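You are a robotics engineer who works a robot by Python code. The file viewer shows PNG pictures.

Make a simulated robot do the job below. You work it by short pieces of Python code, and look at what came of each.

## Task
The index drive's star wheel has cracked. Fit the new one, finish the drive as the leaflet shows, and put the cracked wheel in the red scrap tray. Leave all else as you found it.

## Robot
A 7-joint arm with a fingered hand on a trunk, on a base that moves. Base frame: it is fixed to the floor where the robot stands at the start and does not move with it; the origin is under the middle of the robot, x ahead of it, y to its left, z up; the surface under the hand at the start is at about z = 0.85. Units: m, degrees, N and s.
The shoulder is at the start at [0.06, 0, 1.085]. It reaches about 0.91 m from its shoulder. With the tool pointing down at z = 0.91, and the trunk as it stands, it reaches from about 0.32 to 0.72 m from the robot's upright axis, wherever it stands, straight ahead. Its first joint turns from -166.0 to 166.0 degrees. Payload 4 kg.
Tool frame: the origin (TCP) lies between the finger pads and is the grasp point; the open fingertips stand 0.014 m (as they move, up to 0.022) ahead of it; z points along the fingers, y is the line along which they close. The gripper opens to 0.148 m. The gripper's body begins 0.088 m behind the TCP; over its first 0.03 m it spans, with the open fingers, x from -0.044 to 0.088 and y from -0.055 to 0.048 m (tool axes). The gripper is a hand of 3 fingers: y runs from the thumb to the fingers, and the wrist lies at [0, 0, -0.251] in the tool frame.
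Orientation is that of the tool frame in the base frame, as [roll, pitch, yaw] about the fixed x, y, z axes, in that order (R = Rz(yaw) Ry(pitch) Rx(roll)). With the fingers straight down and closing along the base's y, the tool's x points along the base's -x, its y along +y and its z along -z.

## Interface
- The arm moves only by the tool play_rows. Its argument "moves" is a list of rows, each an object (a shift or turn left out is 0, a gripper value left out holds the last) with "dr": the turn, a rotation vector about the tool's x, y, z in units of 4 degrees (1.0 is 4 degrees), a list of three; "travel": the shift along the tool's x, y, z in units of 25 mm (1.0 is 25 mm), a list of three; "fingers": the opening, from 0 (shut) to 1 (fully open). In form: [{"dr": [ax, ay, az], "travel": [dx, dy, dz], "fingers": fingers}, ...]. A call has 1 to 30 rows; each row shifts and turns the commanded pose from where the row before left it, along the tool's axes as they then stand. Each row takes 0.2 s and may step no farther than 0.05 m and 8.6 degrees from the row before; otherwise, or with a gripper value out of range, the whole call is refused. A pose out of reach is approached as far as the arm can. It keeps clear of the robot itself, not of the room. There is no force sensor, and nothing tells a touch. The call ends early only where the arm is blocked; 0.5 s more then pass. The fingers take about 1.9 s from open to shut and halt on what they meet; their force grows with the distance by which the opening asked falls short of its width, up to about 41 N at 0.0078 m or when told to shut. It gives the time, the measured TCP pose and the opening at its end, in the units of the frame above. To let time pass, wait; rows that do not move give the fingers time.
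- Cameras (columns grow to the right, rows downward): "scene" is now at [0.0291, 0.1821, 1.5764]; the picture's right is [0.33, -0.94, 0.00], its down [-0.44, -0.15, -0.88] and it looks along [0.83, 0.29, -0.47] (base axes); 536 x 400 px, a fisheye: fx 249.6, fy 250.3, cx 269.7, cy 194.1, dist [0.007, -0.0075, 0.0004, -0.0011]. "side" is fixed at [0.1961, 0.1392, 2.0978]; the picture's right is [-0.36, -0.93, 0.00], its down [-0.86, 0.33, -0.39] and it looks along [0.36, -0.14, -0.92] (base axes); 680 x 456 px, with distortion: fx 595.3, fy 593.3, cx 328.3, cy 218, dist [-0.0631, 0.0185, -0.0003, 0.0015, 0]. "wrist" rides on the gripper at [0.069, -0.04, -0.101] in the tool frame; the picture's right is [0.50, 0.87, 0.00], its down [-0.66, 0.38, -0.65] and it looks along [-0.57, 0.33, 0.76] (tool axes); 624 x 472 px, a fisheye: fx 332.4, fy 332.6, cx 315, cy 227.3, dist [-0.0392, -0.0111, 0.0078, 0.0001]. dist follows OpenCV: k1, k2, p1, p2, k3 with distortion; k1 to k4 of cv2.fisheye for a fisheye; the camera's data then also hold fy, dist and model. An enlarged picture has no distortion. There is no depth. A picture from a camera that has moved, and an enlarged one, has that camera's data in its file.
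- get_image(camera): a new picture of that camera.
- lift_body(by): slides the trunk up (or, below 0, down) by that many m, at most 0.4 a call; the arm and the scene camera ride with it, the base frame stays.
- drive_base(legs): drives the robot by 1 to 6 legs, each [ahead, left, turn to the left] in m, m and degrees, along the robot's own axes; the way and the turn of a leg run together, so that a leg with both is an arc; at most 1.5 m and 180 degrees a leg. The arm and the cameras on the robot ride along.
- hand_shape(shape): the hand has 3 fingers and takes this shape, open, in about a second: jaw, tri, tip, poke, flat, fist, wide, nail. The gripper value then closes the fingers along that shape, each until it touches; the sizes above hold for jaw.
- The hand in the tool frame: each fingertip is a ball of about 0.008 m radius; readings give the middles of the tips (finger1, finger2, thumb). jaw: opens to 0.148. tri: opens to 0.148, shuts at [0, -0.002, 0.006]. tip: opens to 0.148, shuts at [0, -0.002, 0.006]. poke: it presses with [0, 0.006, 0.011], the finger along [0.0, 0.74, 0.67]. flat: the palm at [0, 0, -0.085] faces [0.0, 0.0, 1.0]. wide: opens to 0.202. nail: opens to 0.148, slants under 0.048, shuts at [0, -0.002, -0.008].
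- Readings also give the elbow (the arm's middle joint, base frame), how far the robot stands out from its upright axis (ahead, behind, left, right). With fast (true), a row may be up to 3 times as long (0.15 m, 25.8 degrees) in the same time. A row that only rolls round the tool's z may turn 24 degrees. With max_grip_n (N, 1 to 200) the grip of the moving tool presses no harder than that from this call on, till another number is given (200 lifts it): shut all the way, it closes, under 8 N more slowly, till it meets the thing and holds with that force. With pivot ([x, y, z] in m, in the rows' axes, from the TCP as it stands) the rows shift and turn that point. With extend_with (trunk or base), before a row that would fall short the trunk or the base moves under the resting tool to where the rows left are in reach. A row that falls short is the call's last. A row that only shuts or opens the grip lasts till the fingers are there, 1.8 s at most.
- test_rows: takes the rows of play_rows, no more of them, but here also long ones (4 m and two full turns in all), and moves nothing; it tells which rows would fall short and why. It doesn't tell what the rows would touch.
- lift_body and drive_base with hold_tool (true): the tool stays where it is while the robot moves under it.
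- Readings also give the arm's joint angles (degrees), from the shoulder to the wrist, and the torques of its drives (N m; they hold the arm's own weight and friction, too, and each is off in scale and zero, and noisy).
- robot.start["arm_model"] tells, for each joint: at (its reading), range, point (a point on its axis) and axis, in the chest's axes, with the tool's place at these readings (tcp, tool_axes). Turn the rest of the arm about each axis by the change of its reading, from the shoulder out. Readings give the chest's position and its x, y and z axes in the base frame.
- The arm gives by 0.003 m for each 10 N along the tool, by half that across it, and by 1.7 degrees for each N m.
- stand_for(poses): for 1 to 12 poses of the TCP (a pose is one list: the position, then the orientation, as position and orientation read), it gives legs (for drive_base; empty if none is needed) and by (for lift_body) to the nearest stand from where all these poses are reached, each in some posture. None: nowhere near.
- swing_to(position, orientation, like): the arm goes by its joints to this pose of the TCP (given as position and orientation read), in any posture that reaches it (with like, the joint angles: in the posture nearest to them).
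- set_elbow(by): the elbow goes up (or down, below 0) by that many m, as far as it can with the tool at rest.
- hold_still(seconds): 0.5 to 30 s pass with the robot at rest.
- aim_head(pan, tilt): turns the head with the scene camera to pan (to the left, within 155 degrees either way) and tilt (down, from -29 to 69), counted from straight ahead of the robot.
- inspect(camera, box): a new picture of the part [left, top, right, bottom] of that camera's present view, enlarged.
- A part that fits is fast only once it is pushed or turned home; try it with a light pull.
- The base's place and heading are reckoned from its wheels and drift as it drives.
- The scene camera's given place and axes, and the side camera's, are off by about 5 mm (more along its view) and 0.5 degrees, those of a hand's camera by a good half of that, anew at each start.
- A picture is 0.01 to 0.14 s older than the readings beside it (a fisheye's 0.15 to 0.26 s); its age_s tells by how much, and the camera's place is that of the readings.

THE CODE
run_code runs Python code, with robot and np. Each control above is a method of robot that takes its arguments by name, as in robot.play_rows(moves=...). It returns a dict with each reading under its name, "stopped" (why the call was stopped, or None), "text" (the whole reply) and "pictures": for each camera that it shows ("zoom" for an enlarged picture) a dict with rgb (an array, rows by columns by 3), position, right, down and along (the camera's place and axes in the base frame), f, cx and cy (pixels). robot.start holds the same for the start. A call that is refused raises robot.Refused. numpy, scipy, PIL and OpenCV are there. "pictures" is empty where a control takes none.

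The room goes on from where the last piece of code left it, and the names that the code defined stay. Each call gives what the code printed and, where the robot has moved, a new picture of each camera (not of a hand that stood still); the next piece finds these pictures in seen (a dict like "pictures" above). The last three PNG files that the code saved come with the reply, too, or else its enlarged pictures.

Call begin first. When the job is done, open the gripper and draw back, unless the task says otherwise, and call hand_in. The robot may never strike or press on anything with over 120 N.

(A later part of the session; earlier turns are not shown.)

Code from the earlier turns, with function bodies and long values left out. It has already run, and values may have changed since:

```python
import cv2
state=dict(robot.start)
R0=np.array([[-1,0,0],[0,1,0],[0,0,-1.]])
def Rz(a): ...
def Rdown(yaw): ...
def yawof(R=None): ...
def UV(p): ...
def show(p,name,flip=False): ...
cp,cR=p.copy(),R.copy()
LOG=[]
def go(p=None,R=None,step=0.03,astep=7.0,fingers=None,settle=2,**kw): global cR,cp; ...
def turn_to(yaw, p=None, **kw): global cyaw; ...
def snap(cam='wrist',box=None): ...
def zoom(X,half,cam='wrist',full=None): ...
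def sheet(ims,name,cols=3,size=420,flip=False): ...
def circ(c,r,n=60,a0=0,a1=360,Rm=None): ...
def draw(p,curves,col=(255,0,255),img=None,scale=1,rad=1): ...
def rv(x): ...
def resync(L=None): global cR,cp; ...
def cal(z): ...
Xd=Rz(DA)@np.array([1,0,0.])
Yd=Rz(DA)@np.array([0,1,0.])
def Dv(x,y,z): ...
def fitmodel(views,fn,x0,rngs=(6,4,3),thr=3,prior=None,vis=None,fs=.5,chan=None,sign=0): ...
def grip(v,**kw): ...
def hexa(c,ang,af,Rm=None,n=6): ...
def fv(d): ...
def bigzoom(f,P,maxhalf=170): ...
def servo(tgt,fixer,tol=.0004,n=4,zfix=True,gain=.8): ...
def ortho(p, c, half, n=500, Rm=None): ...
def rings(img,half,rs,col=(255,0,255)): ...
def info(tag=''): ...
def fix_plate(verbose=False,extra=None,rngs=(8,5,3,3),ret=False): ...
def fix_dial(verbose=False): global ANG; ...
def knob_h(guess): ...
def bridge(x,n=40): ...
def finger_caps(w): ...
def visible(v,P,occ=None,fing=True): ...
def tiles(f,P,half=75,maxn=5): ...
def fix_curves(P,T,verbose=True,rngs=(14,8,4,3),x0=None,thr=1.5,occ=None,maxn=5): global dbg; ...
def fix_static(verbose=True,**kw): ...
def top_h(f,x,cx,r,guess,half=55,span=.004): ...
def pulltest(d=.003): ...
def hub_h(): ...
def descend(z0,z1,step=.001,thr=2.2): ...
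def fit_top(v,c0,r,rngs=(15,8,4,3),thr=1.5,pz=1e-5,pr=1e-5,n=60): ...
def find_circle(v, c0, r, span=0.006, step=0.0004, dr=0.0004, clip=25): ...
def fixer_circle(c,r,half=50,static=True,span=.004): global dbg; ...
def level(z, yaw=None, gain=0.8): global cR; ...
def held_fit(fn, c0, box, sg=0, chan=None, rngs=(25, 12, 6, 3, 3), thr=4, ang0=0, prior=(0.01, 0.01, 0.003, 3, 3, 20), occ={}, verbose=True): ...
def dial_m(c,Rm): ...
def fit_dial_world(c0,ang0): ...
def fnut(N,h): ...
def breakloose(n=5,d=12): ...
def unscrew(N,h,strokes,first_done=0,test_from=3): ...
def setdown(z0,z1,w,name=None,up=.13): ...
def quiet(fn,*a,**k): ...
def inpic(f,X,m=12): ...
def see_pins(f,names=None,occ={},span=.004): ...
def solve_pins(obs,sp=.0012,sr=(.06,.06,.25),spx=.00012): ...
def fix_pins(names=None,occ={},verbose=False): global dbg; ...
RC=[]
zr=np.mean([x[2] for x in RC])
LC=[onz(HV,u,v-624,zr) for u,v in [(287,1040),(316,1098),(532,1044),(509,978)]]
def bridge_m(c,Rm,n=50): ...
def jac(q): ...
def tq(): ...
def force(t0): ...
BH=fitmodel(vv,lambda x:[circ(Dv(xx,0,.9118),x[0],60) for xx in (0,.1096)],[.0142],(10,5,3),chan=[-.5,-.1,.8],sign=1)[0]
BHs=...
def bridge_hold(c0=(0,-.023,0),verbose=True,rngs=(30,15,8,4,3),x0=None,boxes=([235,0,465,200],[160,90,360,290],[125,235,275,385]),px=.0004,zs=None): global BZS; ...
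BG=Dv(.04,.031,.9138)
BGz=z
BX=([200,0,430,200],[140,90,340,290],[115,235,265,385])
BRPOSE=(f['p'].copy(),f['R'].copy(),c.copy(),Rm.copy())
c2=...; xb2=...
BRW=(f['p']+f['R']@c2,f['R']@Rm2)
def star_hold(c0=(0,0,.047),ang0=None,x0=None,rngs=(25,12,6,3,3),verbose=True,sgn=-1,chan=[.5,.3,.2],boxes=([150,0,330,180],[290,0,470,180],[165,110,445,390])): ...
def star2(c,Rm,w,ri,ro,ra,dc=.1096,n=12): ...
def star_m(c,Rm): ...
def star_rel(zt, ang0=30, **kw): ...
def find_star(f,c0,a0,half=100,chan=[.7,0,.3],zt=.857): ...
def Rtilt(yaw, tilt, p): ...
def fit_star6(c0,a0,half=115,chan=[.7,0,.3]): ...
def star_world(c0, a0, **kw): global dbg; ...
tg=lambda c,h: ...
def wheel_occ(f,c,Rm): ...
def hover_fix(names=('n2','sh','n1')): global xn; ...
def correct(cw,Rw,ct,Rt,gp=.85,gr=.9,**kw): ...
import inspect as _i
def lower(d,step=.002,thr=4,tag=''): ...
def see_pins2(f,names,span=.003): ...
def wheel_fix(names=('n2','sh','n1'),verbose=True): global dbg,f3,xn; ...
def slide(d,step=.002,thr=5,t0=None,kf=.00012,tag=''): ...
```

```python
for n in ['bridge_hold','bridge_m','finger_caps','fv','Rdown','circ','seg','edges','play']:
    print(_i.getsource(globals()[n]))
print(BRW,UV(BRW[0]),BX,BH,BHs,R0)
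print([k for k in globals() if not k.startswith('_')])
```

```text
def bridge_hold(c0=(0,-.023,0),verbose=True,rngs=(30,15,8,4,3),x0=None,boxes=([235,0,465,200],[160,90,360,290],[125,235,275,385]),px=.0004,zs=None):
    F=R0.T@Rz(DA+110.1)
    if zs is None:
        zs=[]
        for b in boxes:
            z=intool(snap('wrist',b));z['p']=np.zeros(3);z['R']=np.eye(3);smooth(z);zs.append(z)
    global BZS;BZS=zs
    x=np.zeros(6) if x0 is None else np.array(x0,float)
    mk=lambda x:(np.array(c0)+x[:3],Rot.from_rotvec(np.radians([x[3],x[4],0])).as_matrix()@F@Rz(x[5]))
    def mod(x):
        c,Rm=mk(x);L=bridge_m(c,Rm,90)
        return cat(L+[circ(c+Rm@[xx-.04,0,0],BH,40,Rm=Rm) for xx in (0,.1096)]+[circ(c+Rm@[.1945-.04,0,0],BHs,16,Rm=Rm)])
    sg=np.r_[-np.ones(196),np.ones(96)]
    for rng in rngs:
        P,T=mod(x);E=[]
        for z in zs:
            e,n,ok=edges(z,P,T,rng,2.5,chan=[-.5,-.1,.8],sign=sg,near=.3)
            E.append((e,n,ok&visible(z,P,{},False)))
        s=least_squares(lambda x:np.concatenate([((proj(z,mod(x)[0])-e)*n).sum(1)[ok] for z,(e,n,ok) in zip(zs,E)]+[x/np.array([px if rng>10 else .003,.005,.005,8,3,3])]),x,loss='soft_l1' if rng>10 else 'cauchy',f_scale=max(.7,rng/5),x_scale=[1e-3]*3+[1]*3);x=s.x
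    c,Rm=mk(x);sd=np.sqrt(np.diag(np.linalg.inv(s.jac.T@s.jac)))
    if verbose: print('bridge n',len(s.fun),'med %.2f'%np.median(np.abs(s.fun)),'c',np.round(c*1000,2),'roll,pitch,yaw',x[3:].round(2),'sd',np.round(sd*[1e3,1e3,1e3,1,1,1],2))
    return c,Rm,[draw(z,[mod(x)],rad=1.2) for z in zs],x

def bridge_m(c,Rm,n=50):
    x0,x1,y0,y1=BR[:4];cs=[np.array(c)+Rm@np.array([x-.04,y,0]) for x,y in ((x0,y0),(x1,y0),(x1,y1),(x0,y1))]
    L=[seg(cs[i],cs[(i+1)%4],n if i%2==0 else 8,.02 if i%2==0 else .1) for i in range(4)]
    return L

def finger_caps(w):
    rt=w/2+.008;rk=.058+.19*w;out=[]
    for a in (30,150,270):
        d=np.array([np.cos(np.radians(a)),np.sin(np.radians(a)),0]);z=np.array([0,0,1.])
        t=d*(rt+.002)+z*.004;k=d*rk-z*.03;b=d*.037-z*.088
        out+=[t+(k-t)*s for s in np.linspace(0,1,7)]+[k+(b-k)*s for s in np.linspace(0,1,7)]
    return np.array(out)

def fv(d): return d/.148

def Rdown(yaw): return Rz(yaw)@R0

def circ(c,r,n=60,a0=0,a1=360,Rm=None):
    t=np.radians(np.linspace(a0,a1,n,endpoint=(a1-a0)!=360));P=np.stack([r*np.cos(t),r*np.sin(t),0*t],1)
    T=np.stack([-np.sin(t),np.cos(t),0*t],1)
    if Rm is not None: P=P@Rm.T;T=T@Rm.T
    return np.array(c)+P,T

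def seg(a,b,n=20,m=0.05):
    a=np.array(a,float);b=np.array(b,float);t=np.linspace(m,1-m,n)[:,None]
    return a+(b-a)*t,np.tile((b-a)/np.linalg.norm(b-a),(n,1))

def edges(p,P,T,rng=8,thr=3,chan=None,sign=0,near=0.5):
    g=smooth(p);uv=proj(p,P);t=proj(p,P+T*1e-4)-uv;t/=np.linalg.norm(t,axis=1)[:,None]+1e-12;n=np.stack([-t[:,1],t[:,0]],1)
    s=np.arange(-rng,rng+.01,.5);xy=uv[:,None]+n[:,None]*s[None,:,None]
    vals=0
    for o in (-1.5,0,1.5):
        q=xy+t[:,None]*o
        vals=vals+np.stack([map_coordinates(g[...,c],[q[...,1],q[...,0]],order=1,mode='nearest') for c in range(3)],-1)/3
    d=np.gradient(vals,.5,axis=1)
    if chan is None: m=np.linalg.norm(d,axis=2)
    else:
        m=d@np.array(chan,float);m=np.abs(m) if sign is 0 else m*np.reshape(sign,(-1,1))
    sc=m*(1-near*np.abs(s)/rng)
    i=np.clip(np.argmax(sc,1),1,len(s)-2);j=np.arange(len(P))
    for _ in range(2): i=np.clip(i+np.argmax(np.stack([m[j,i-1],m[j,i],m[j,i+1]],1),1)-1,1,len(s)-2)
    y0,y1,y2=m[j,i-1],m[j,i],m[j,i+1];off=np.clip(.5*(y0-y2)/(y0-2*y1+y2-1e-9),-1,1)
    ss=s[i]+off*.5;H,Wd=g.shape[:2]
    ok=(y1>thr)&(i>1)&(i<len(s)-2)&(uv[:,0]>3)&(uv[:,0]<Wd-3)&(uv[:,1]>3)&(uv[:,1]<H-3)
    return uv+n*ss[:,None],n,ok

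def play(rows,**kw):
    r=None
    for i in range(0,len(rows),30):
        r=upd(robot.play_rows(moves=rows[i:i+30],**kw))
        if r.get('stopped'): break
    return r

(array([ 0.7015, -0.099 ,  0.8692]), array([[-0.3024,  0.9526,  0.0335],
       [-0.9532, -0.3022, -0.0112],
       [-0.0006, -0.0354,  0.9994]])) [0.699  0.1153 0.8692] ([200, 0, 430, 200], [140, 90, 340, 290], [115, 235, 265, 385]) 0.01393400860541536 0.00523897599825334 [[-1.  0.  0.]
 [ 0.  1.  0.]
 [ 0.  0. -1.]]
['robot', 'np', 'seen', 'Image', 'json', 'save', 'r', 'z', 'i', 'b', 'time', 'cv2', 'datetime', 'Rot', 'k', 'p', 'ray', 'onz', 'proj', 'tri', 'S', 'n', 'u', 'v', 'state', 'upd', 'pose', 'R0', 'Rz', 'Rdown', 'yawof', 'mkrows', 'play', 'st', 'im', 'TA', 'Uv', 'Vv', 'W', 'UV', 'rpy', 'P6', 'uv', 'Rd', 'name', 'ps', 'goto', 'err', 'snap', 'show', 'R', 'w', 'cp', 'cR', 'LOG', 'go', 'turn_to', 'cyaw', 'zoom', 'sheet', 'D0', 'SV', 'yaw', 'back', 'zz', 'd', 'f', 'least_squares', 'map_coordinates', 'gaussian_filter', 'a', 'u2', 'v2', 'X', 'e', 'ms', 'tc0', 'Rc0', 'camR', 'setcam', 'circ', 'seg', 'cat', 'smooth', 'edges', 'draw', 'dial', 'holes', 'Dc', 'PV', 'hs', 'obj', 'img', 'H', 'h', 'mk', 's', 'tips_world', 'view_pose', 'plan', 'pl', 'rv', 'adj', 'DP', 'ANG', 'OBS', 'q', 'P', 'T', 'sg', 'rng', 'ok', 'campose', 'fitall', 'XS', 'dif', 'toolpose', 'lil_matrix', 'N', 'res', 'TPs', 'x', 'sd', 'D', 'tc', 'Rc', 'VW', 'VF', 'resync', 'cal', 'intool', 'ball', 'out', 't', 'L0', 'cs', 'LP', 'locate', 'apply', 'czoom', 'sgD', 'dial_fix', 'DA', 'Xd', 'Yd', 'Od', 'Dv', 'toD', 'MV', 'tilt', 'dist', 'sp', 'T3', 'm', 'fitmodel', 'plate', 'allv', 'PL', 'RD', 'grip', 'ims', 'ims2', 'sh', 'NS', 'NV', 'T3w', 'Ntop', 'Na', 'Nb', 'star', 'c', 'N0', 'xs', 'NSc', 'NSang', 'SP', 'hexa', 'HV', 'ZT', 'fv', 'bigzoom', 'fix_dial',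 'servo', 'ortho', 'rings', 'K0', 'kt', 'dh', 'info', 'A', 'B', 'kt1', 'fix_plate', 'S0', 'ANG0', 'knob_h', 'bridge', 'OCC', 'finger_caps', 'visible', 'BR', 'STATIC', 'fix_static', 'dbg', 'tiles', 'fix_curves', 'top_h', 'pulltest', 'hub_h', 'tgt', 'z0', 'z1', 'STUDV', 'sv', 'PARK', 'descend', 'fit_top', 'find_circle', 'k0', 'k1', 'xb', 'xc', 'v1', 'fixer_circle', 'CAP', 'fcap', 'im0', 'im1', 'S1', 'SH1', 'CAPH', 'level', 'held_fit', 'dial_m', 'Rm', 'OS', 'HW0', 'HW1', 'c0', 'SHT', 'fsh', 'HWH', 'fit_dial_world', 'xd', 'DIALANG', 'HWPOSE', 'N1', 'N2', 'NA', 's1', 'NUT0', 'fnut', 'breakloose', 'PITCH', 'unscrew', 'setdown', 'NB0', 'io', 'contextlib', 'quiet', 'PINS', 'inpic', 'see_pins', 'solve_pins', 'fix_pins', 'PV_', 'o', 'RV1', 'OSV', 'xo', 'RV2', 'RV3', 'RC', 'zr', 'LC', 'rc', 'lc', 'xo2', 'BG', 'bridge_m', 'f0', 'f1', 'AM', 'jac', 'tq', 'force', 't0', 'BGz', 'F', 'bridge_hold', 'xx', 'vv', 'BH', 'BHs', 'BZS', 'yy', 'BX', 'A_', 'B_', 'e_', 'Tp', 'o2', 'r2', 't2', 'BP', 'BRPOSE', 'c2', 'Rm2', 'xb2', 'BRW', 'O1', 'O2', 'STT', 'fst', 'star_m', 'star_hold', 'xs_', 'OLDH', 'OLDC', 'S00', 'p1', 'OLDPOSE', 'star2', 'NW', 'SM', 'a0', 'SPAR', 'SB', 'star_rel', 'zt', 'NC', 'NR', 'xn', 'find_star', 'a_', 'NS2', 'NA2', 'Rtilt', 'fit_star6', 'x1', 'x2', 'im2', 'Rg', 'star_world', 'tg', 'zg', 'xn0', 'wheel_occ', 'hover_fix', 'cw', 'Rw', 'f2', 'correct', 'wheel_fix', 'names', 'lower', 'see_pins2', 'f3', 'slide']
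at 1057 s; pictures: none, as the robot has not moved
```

```python
print(BRPOSE, UV(BRPOSE[0]) if isinstance(BRPOSE,tuple) else None, c2,xb2,BG,BGz)
bc,bR=BRW
yb=np.degrees(np.arctan2(bR[1,0],bR[0,0]));print(yb)
bx,by=Rz(yb)[:,0],Rz(yb)[:,1]
turn_to(yb,np.r_[(bc+.022*by)[:2],1.0]);grip(fv(.1))
go(np.r_[(bc+.022*by)[:2],.94]);info()
show(snap('wrist'),'a.png')
show(zoom(bc,65,'scene'),'b.png');show(zoom(bc,90,'side'),'c.png')
```

```text
(array([ 0.7305, -0.1081,  0.8693]), array([[ 0.2915,  0.9566, -0.0014],
       [ 0.9566, -0.2915, -0.0034],
       [-0.0037, -0.0004, -1.    ]]), array([ 0.0001, -0.0276,  0.0019]), array([[-1.    , -0.0065, -0.0018],
       [-0.0064,  0.9983, -0.0575],
       [ 0.0022, -0.0575, -0.9983]])) [0.7294 0.1153 0.8693] [ 0.0007 -0.0115  0.002 ] [ 0.0007  0.0015  0.      2.0586  0.2184 -0.5005] [ 0.5001 -0.1352  0.9138] {'position': array([ 0.4928, -0.0597,  1.0148]), 'right': array([ 0.9853,  0.1708, -0.0045]), 'down': array([ 0.1323, -0.7464,  0.6522]), 'along': array([ 0.1081, -0.6432, -0.758 ]), 'f': 332.4, 'cx': 315.0, 'cy': 227.3, 'fy': 332.6, 'dist': array([-0.0392, -0.0111,  0.0078,  0.0001]), 'model': 'fisheye', 'age_s': 0.222, 'rgb': array([[[0, 1, 1],
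        [0, 0, 0],
        [0, 0, 0],
        ...,
        [1, 1, 1],
        [1, 1, 1],
        [0, 0, 0]],

       [[0, 0, 0],
        [1, 0, 1],
        [0, 0, 0],
        ...,
        [0, 0, 0],
        [0, 0, 0],
        [0, 0, 0]],

       [[0, 0, 0],
        [0, 0, 0],
        [1, 0, 1],
        ...,
        [1, 0, 0],
        [1, 0, 0],
        [0, 0, 0]],

       ...,

       [[0, 0, 0],
        [0, 0, 0],
        [0, 0, 0],
        ...,
        [1, 1, 1],
        [0, 0, 0],
        [0, 0, 0]],

       [[0, 0, 0],
        [0, 0, 0],
        [0, 0, 0],
        ...,
        [1, 0, 1],
        [0, 0, 0],
        [0, 0, 0]],

       [[0, 0, 0],
        [0, 0, 0],
        [0, 0, 1],
        ...,
        [1, 0, 1],
        [1, 0, 0],
        [0, 0, 0]]], shape=(472, 624, 3), dtype=uint8), 'tp': array([ 0.4996, -0.1353,  0.9131]), 'tR': array([[ 0.3437,  0.9391, -0.0033],
       [ 0.9391, -0.3437,  0.0012],
       [ 0.    , -0.0035, -1.    ]]), 'cam': 'wrist', 'cp': array([ 0.4995, -0.1341,  0.913 ]), 'cR': array([[ 0.3437,  0.9391,  0.    ],
       [ 0.9391, -0.3437,  0.    ],
       [ 0.    ,  0.    , -1.    ]]), 'p': array([ 0.4999, -0.1354,  0.9129]), 'R': array([[ 0.3432,  0.9393, -0.004 ],
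       [ 0.9393, -0.3432,  0.0008],
       [-0.0006, -0.004 , -1.    ]])}
-107.6019435695859
 lag [-1.7  1.5  1.3] dyaw 0.4 w 0.1008 tq [0.44, -29.26, 4.27, -5.95, 0.16, -0.07, -0.05] q7 15.3
at 1062 s; pictures: scene, wrist, side, a.png, b.png, c.png
```

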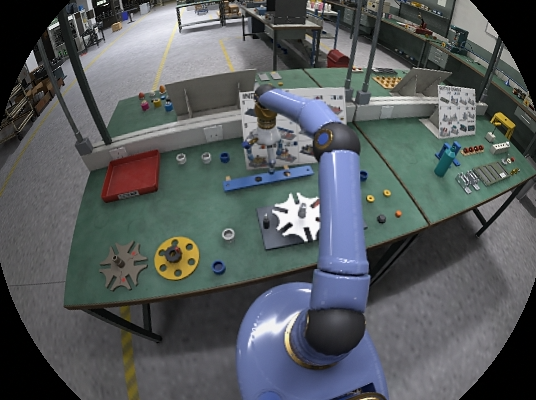

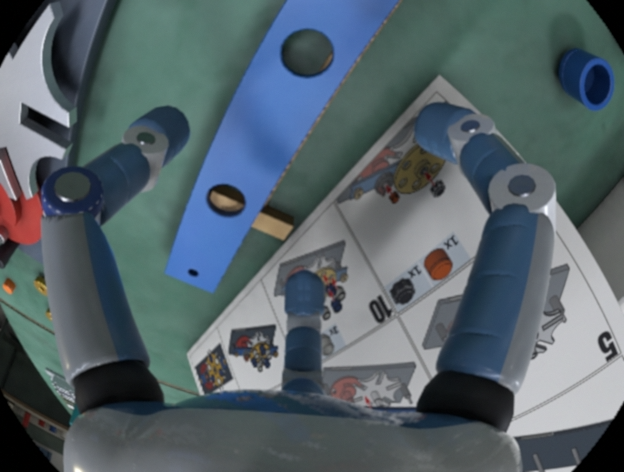

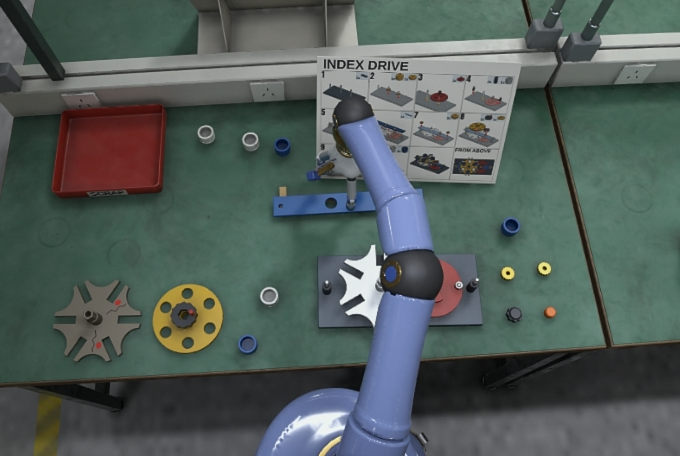

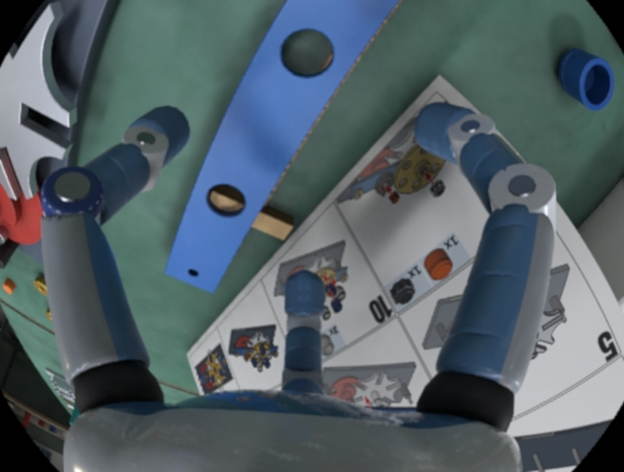

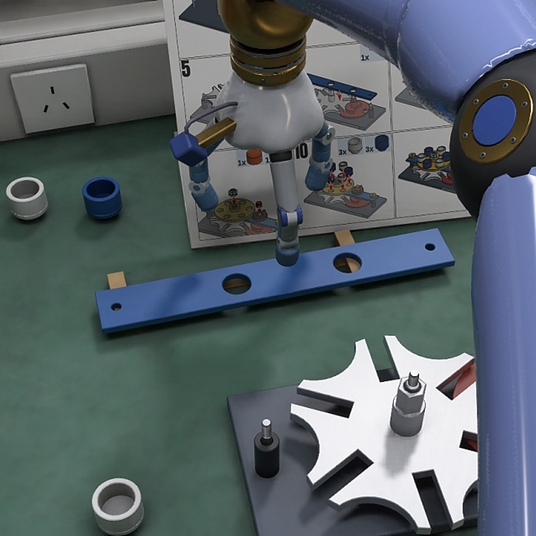

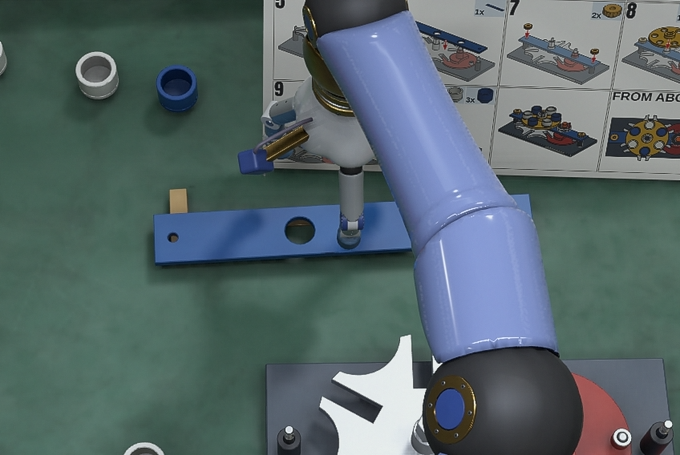

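```python
def bridge_full(c,Rm):
    return bridge_m(c,Rm,90)+[circ(c+Rm@[xx-.04,0,0],BH,40,Rm=Rm) for xx in (0,.1096)]+[circ(c+Rm@[xx-.04,0,0],BHs,16,Rm=Rm) for xx in (.1945,-.1147)]
sgB=np.r_[-np.ones(196),np.ones(112)]
def bridge_world(c0,a0,boxes,pz=.002,rngs=(25,12,6,3,3)):
    zs=[]
    for b in boxes:
        z=cal(snap('wrist',b));z['w']=state['grip_width'];zs.append(z)
    mk=lambda x:bridge_full(np.array(x[:3]),Rz(x[3])@rv(np.radians([x[4],x[5],0])))
    x=fitmodel(zs,mk,list(c0)+[a0,0,0],rngs,thr=2.5,prior=[.01,.01,pz,3,.5,.5],chan=[-.5,-.1,.8],sign=sgB,vis=lambda v,P:visible(v,P,{}),fs=1.5)
    global dbg;dbg=[draw(v,mk(x),rad=1.2) for v in zs]
    return x,zs[0]['p'],zs[0]['R']
xw,p_,R_=bridge_world(np.r_[bc[:2],.868],yb,([220,0,420,160],[150,130,330,310]))
print(UV(xw[:3]),'hand',UV(p_),'rel',Rz(xw[3]).T@(p_-xw[:3]),yawof(R_))
sheet(dbg,'a.png',2,600)
```

```text
fit n 222 med 0.11 inl 0.93 [   0.7006   -0.0992    0.8693 -107.5655   -0.0209    0.0357]
[0.6982 0.1149 0.8693] hand [0.7195 0.1166 0.941 ] rel [-0.0018  0.0213  0.0717] -107.26493563222296
at 1062 s; pictures: a.png
```

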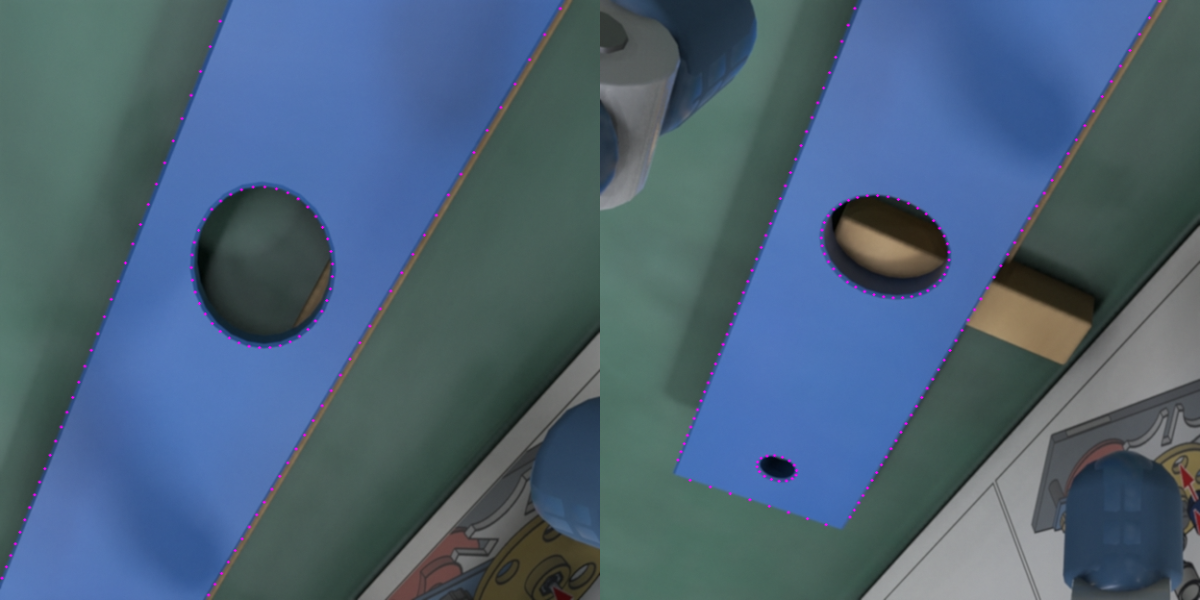

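```python
print(RC,LC,zr)
print([UV(np.array(a)) for a in np.array(RC).reshape(-1,3)] if np.size(RC)%3==0 else None)
for nm in ['RV1','RV2','RV3']:
    v=globals()[nm];print(nm,type(v),len(v))
Rb=Rz(xw[3]);ims=[]
for nm in ['RV1','RV2','RV3']:
    v=globals()[nm];v=v[0] if isinstance(v,(list,tuple)) else v
    o=ortho(v,np.r_[xw[:2],.8625],.19,760,Rb)
    cv2.rectangle(o,(int(380-171.5*2),int(380-23.9*2)),(int(380+171.5*2),int(380+23.9*2)),(255,0,255),1)
    ims.append(o[230:530])
show(np.vstack(ims),'a.png')
```

```text
[array([ 0.6652, -0.18  ,  0.8601]), array([ 0.6696, -0.1654,  0.8598]), array([ 0.729 , -0.1837,  0.8616]), array([ 0.725 , -0.1987,  0.8609])] [array([0.7909, 0.0214, 0.8606]), array([0.7959, 0.0353, 0.8606]), array([0.7355, 0.0547, 0.8606]), array([0.7307, 0.0398, 0.8606])] 0.8606096221713734
[array([0.6886, 0.0271, 0.8601]), array([0.6884, 0.0424, 0.8598]), array([0.7506, 0.0427, 0.8616]), array([0.7512, 0.0272, 0.8609])]
RV1 <class 'dict'> 16
RV2 <class 'dict'> 16
RV3 <class 'dict'> 19
at 1062 s; pictures: a.png
```

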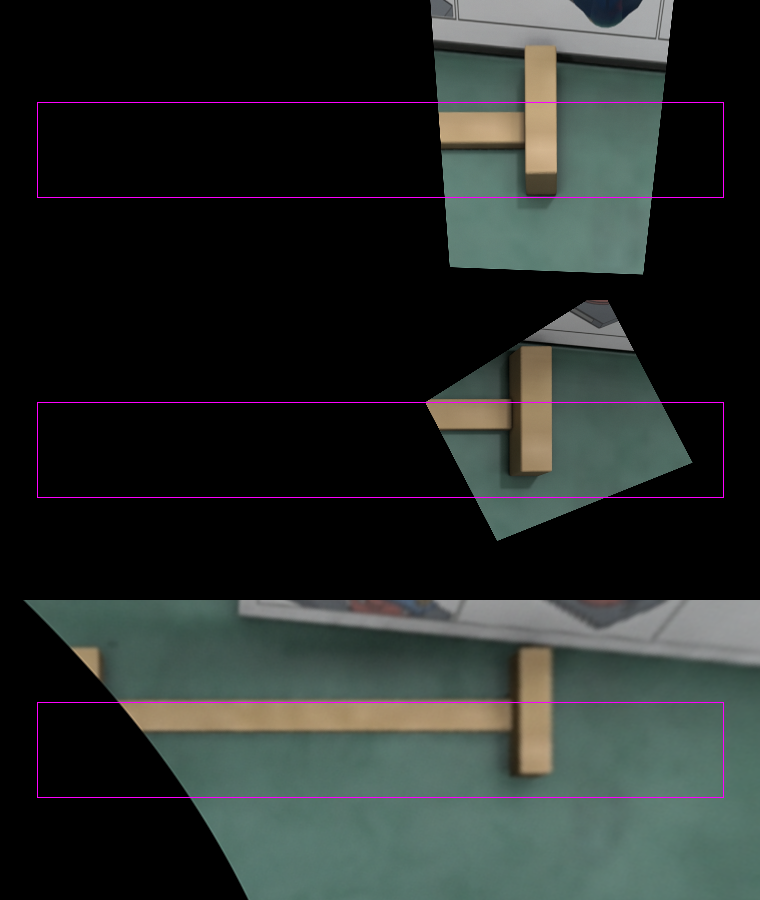

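```python
yb=xw[3];bx,by=Rz(yb)[:,0],Rz(yb)[:,1];bc=xw[:3].copy()
grip(fv(.108))
tg=bc+.024*by-.001*bx
go(np.r_[(cp+tg-p_)[:2],.905],Rdown(yb-.3));cyaw=yb-.3
xw2,p_,R_=bridge_world(bc,yb,([220,0,430,190],[130,130,340,340]))
bc=xw2[:3].copy();rel=Rz(xw2[3]).T@(p_-bc);print('rel',rel,yawof(R_),np.degrees(R_[:2,2]))
go(cp+bx*(-.001-rel[0])+by*(.024-rel[1]))
ok=slide(cp[2]-.8845+(rel[2]-(cp[2]-bc[2]))*0,step=.004,thr=3)
xw2,p_,R_=bridge_world(bc,yb,([200,0,430,200],[130,130,340,340]));rel=Rz(xw2[3]).T@(p_-xw2[:3]);print('rel',rel,yawof(R_),np.degrees(R_[:2,2]))
sheet(dbg,'a.png',2,600);show(zoom(bc,40,'scene'),'b.png')
```

```text
fit n 222 med 0.10 inl 0.90 [   0.7007   -0.0992    0.8661 -107.572    -0.2832    0.0002]
rel [-0.0007  0.0232  0.0379] -107.29858525641151 [-0.3126  0.2857]
 z 0.9010 read 0.8994 [-0.03 -0.23 -0.36  0.01]
 z 0.8970 read 0.8963 [ 0.04 -0.4   1.48  0.03]
 z 0.8930 read 0.8906 [-0.04 -0.13 -0.53  0.  ]
 z 0.8890 read 0.8858 [ 0.03 -0.22  0.04 -0.02]
 z 0.8850 read 0.8831 [ 0.01  0.24 -0.58 -0.03]
 z 0.8845 read 0.8831 [ 0.    0.05 -0.35 -0.01]
fit n 206 med 0.18 inl 0.90 [   0.7012   -0.0996    0.8684 -107.5563   -0.4371   -0.0522]
rel [-0.001   0.0242  0.0148] -107.25550337037151 [-0.301   0.2442]
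at 1068 s; pictures: scene, wrist, side, a.png, b.png
```

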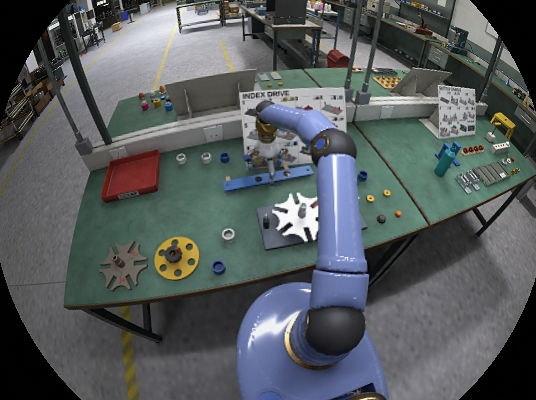

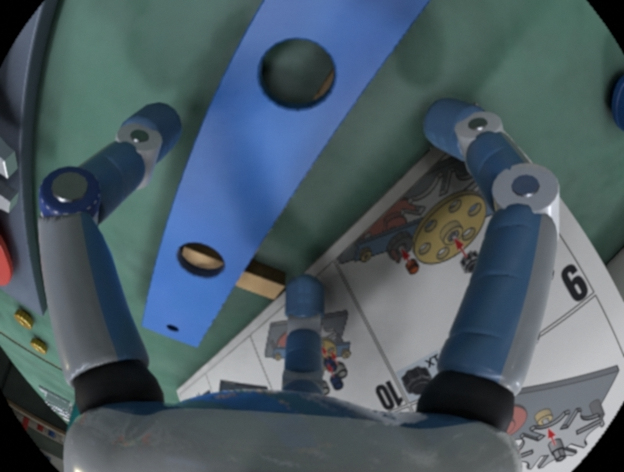

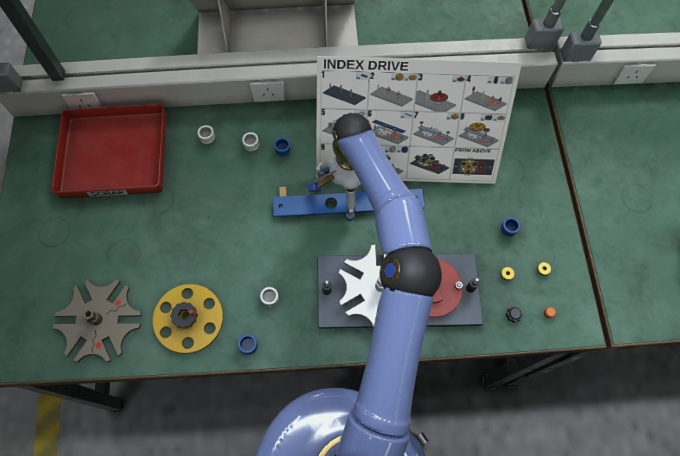

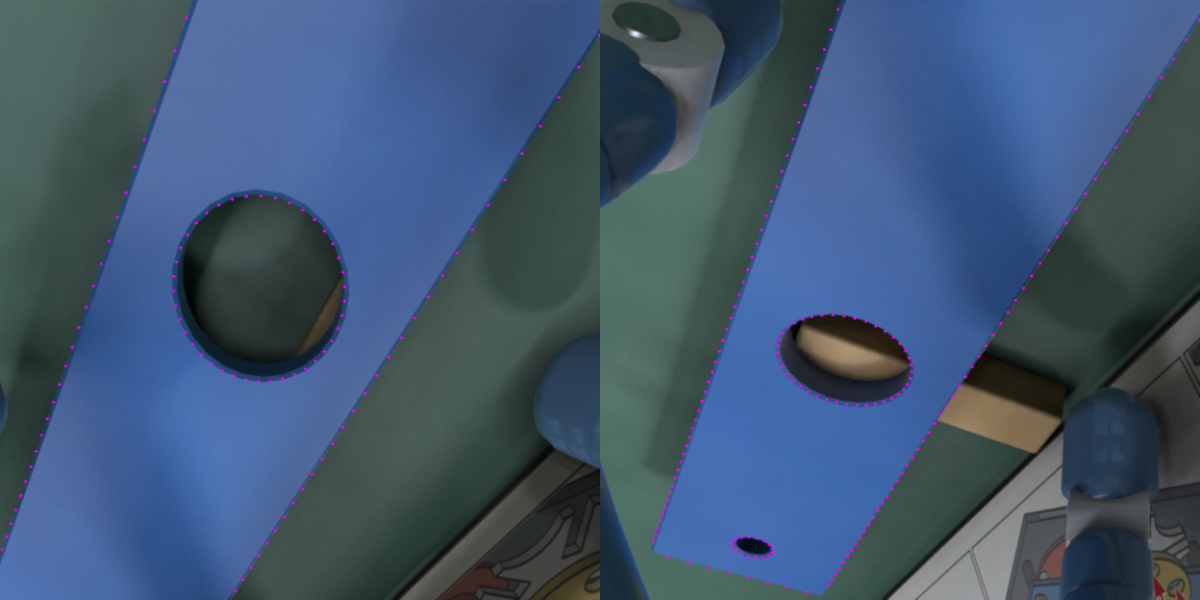

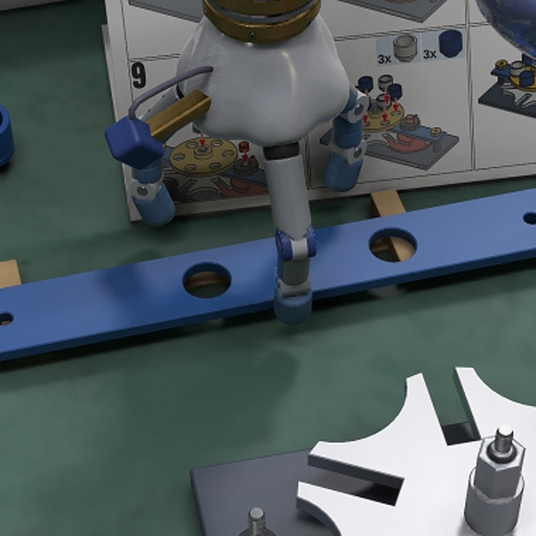

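```python
ok=slide(.0128,step=.002,thr=3)
xw2,p_,R_=bridge_world(bc,yb,([200,0,430,200],[130,130,340,340]));rel=Rz(xw2[3]).T@(p_-xw2[:3]);print('rel',rel,yawof(R_),np.degrees(R_[:2,2]))
ims=[snap('wrist')]
if ok:
    t0=tq()
    grip(fv(.095),max_grip_n=16);print(state['grip_width'],force(t0));go(cp+.005*by,step=.002);ims.append(snap('wrist'))
    grip(fv(.08));print(state['grip_width'],force(t0));ims.append(snap('wrist'))
    print({k:v for k,v in state.items() if 'finger' in k or 'thumb' in k or 'tip' in k})
sheet(ims,'a.png',2,624);show(zoom(bc,40,'scene'),'b.png')
```

```text
z 0.8825 read 0.8804 [ 0.05 -0.18  0.21  0.  ]
 z 0.8805 read 0.8777 [ 0.04 -0.42  0.18  0.03]
 z 0.8785 read 0.8761 [ 0.05 -0.03  0.31 -0.01]
 z 0.8765 read 0.8757 [ 0.02 -0.12  0.06 -0.  ]
 z 0.8745 read 0.8729 [-0.05 -0.13 -0.13 -0.  ]
 z 0.8725 read 0.8710 [ 0.16 -0.35  0.23  0.  ]
 z 0.8717 read 0.8710 [ 0.05 -0.67  0.61 -0.01]
fit n 180 med 0.26 inl 0.86 [   0.7014   -0.0975    0.8678 -107.5771    3.3561   -0.0452]
rel [-0.0015  0.0254  0.0031] -107.85959086579899 [-0.2881  0.1288]
0.0937 [-0.12  0.66 -0.42  0.01]
0.0812 [-0.12  0.67 -0.47  0.02]
{'fingertips': [[0.0422, 0.0242, 0.0065], [-0.0418, 0.0245, 0.0065], [0.0006, -0.0483, 0.0069]]}
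at 1078 s; pictures: scene, wrist, side, a.png, b.png
```

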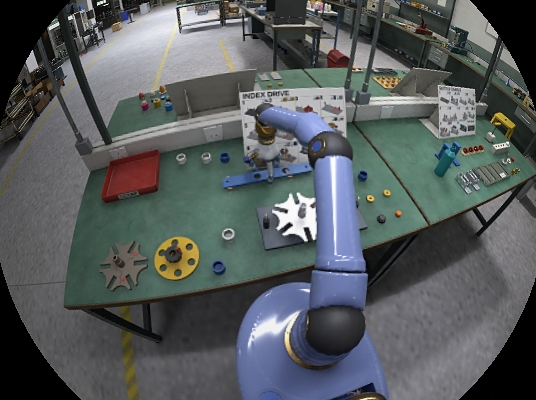

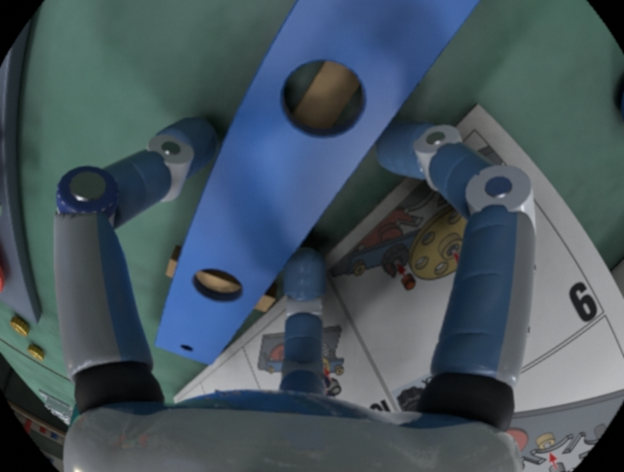

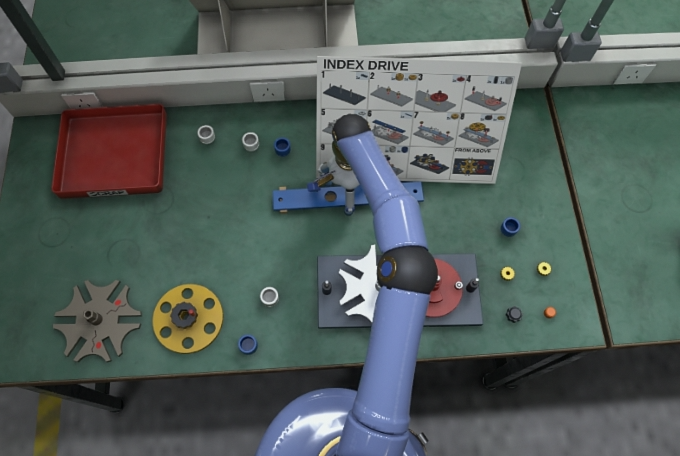

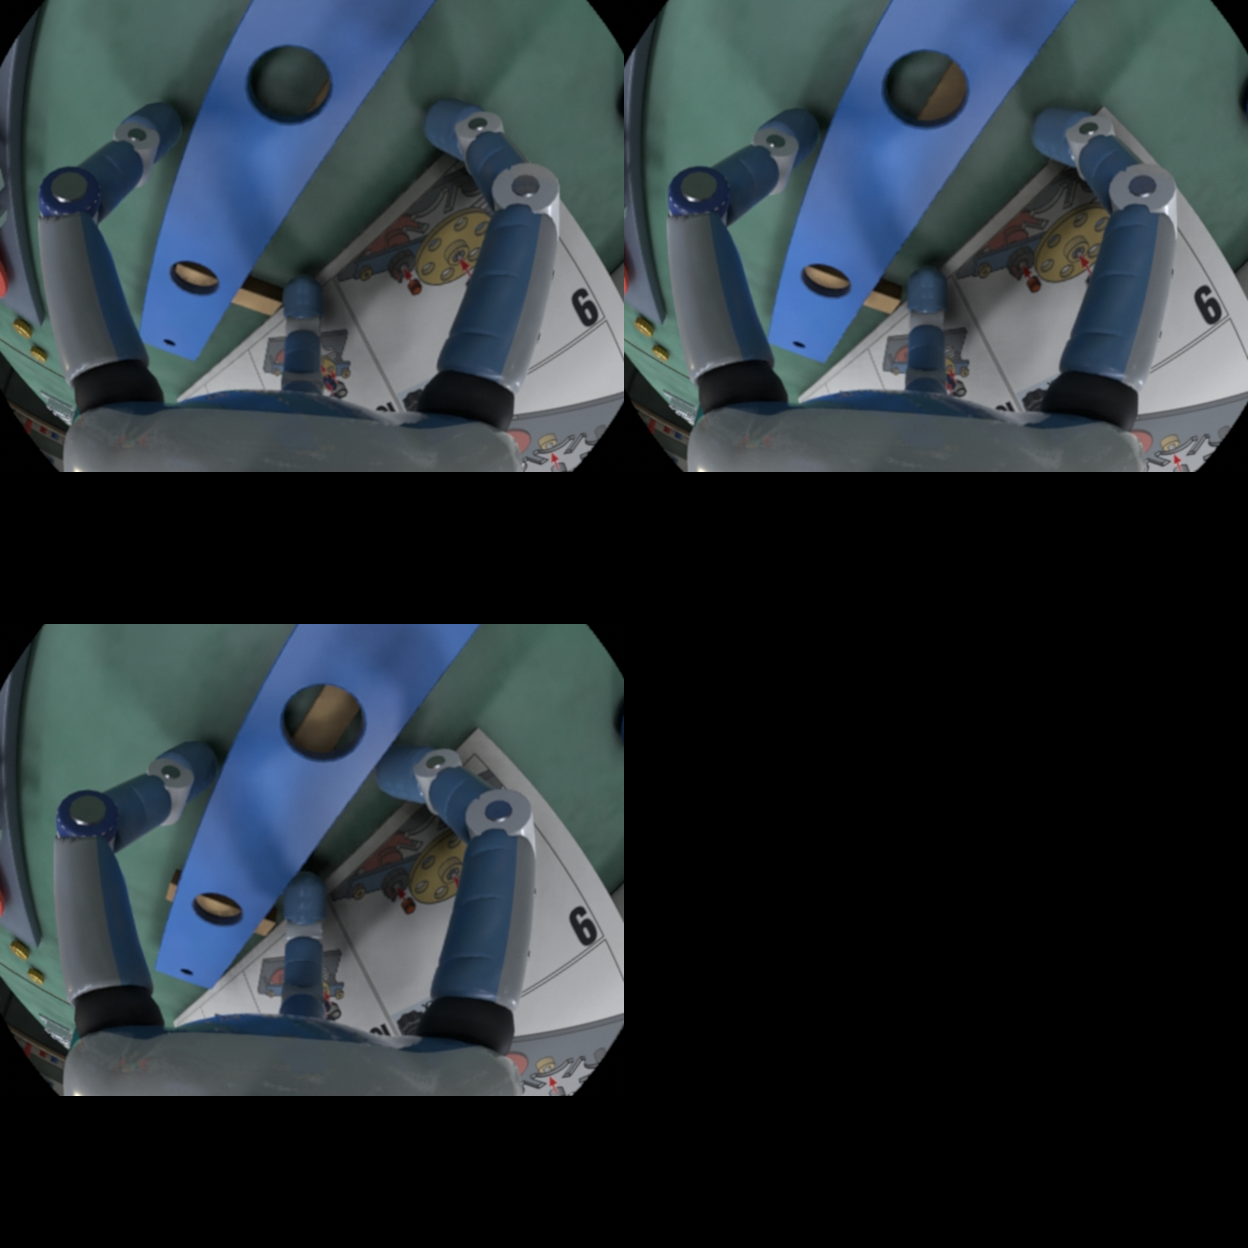

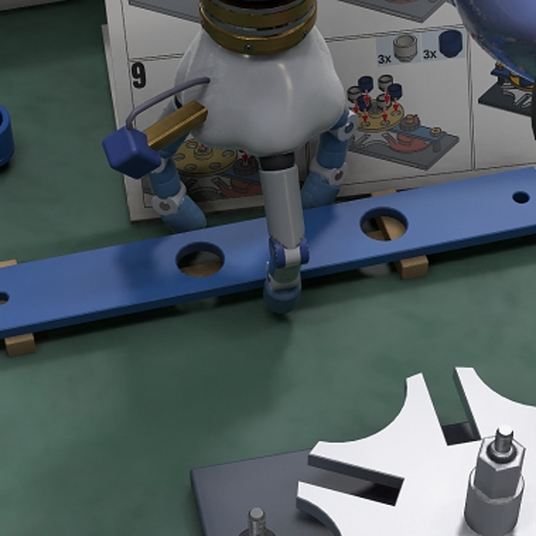

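```python
BXW=([235,0,465,200],[160,110,360,310],[135,235,285,385])
c,Rm,ims,xb=bridge_hold(c0=(0,-.012,.003),boxes=BXW,px=.002)
t0=tq()
grip(fv(.074),max_grip_n=16);print(state['grip_width'],state['fingertips'],force(t0))
c,Rm,ims2,xb=bridge_hold(c0=(0,-.012,.003),boxes=BXW,px=.002,x0=xb)
sheet(ims+ims2,'a.png',3,420);show(zoom(bc,40,'scene'),'b.png')
```

```text
bridge n 265 med 0.20 c [ -0.42 -12.56   3.47] roll,pitch,yaw [-0.05 -0.02  0.68] sd [0.09 0.02 0.14 0.35 0.05 0.01]
0.0743 [[0.0383, 0.0225, 0.006], [-0.0387, 0.0228, 0.0057], [0.0004, -0.0449, 0.0057]] [ 0.01  0.11 -0.72 -0.01]
bridge n 265 med 0.21 c [ -0.44 -12.46   3.34] roll,pitch,yaw [-0.13 -0.03  0.68] sd [0.08 0.02 0.14 0.35 0.05 0.01]
at 1079 s; pictures: scene, wrist, side, a.png, b.png
```

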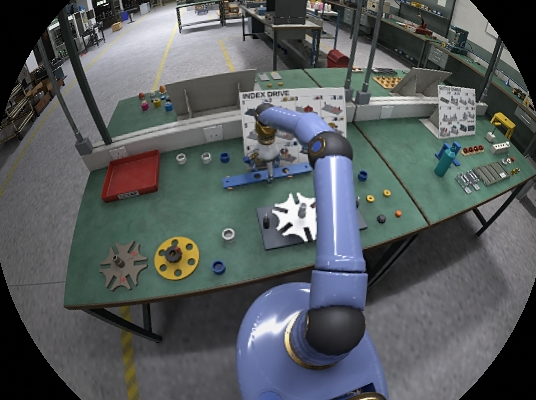

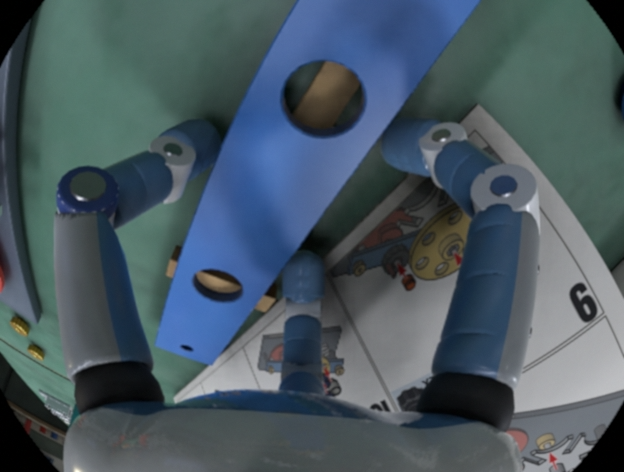

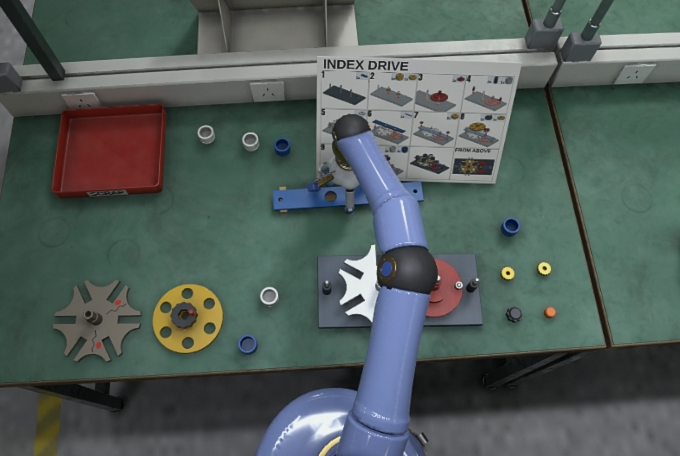

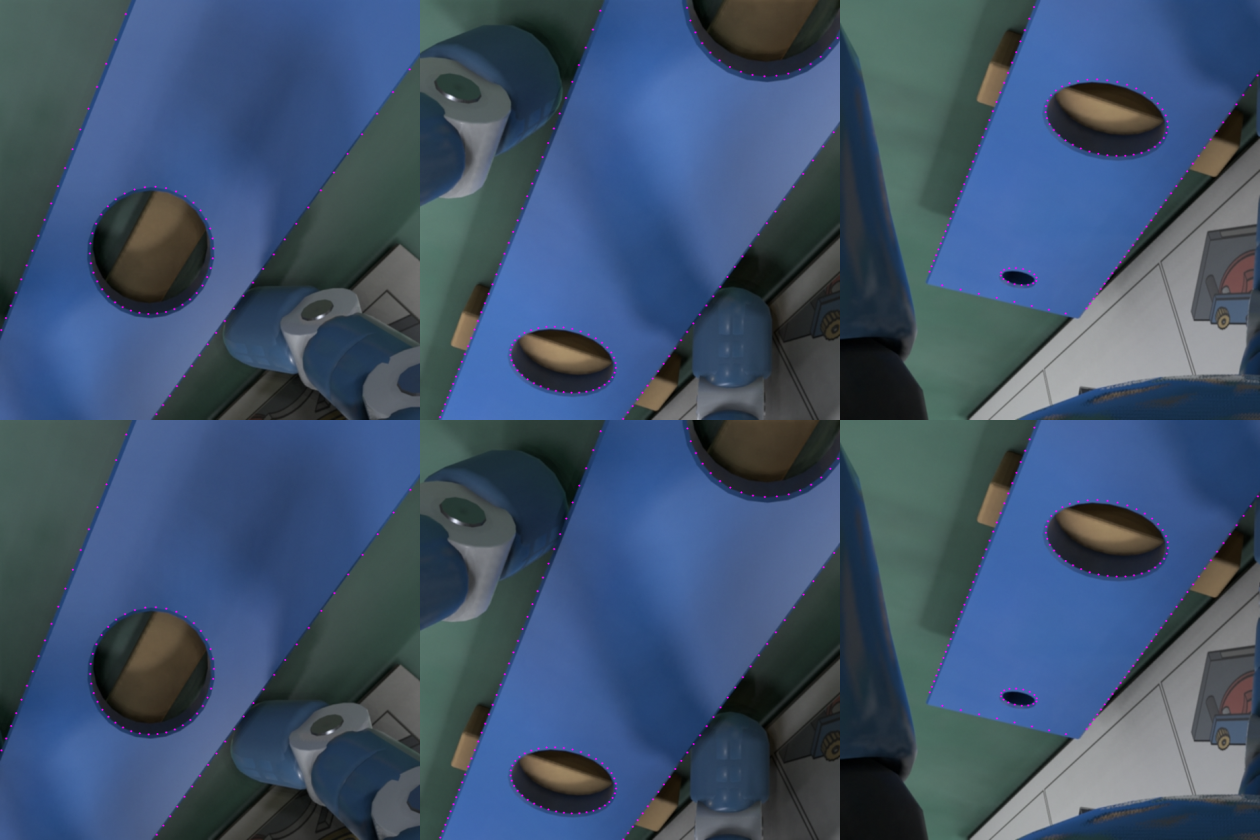

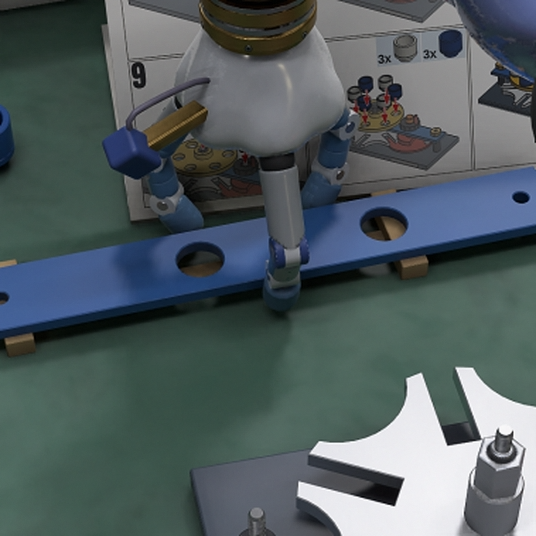

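```python
for w_ in (.0705,.067):
    grip(fv(w_),max_grip_n=16);print(w_,state['grip_width'],state['fingertips'],force(t0))
    c,Rm,ims2,xb=bridge_hold(c0=(0,-.012,.003),boxes=BXW,px=.002,x0=xb)
sheet(ims2,'a.png',3,420);show(zoom(bc,40,'scene'),'b.png')
```

```text
0.0705 0.0686 [[0.0367, 0.0208, 0.0058], [-0.0353, 0.0204, 0.0058], [0.0002, -0.043, 0.0057]] [ 0.04 -0.71  1.38  0.03]
bridge n 264 med 0.20 c [ -0.33 -11.34   3.28] roll,pitch,yaw [-0.07 -0.03  0.64] sd [0.09 0.02 0.15 0.34 0.06 0.01]
0.067 0.066 [[0.0345, 0.0193, 0.0066], [-0.0349, 0.0217, 0.0053], [-0.0003, -0.0423, 0.0075]] [ 0.   -0.55 -0.09 -0.02]
bridge n 262 med 0.22 c [ -0.32 -11.1    2.75] roll,pitch,yaw [-0.1  -0.03  0.6 ] sd [0.09 0.02 0.14 0.34 0.05 0.01]
at 1080 s; pictures: scene, wrist, side, a.png, b.png
```

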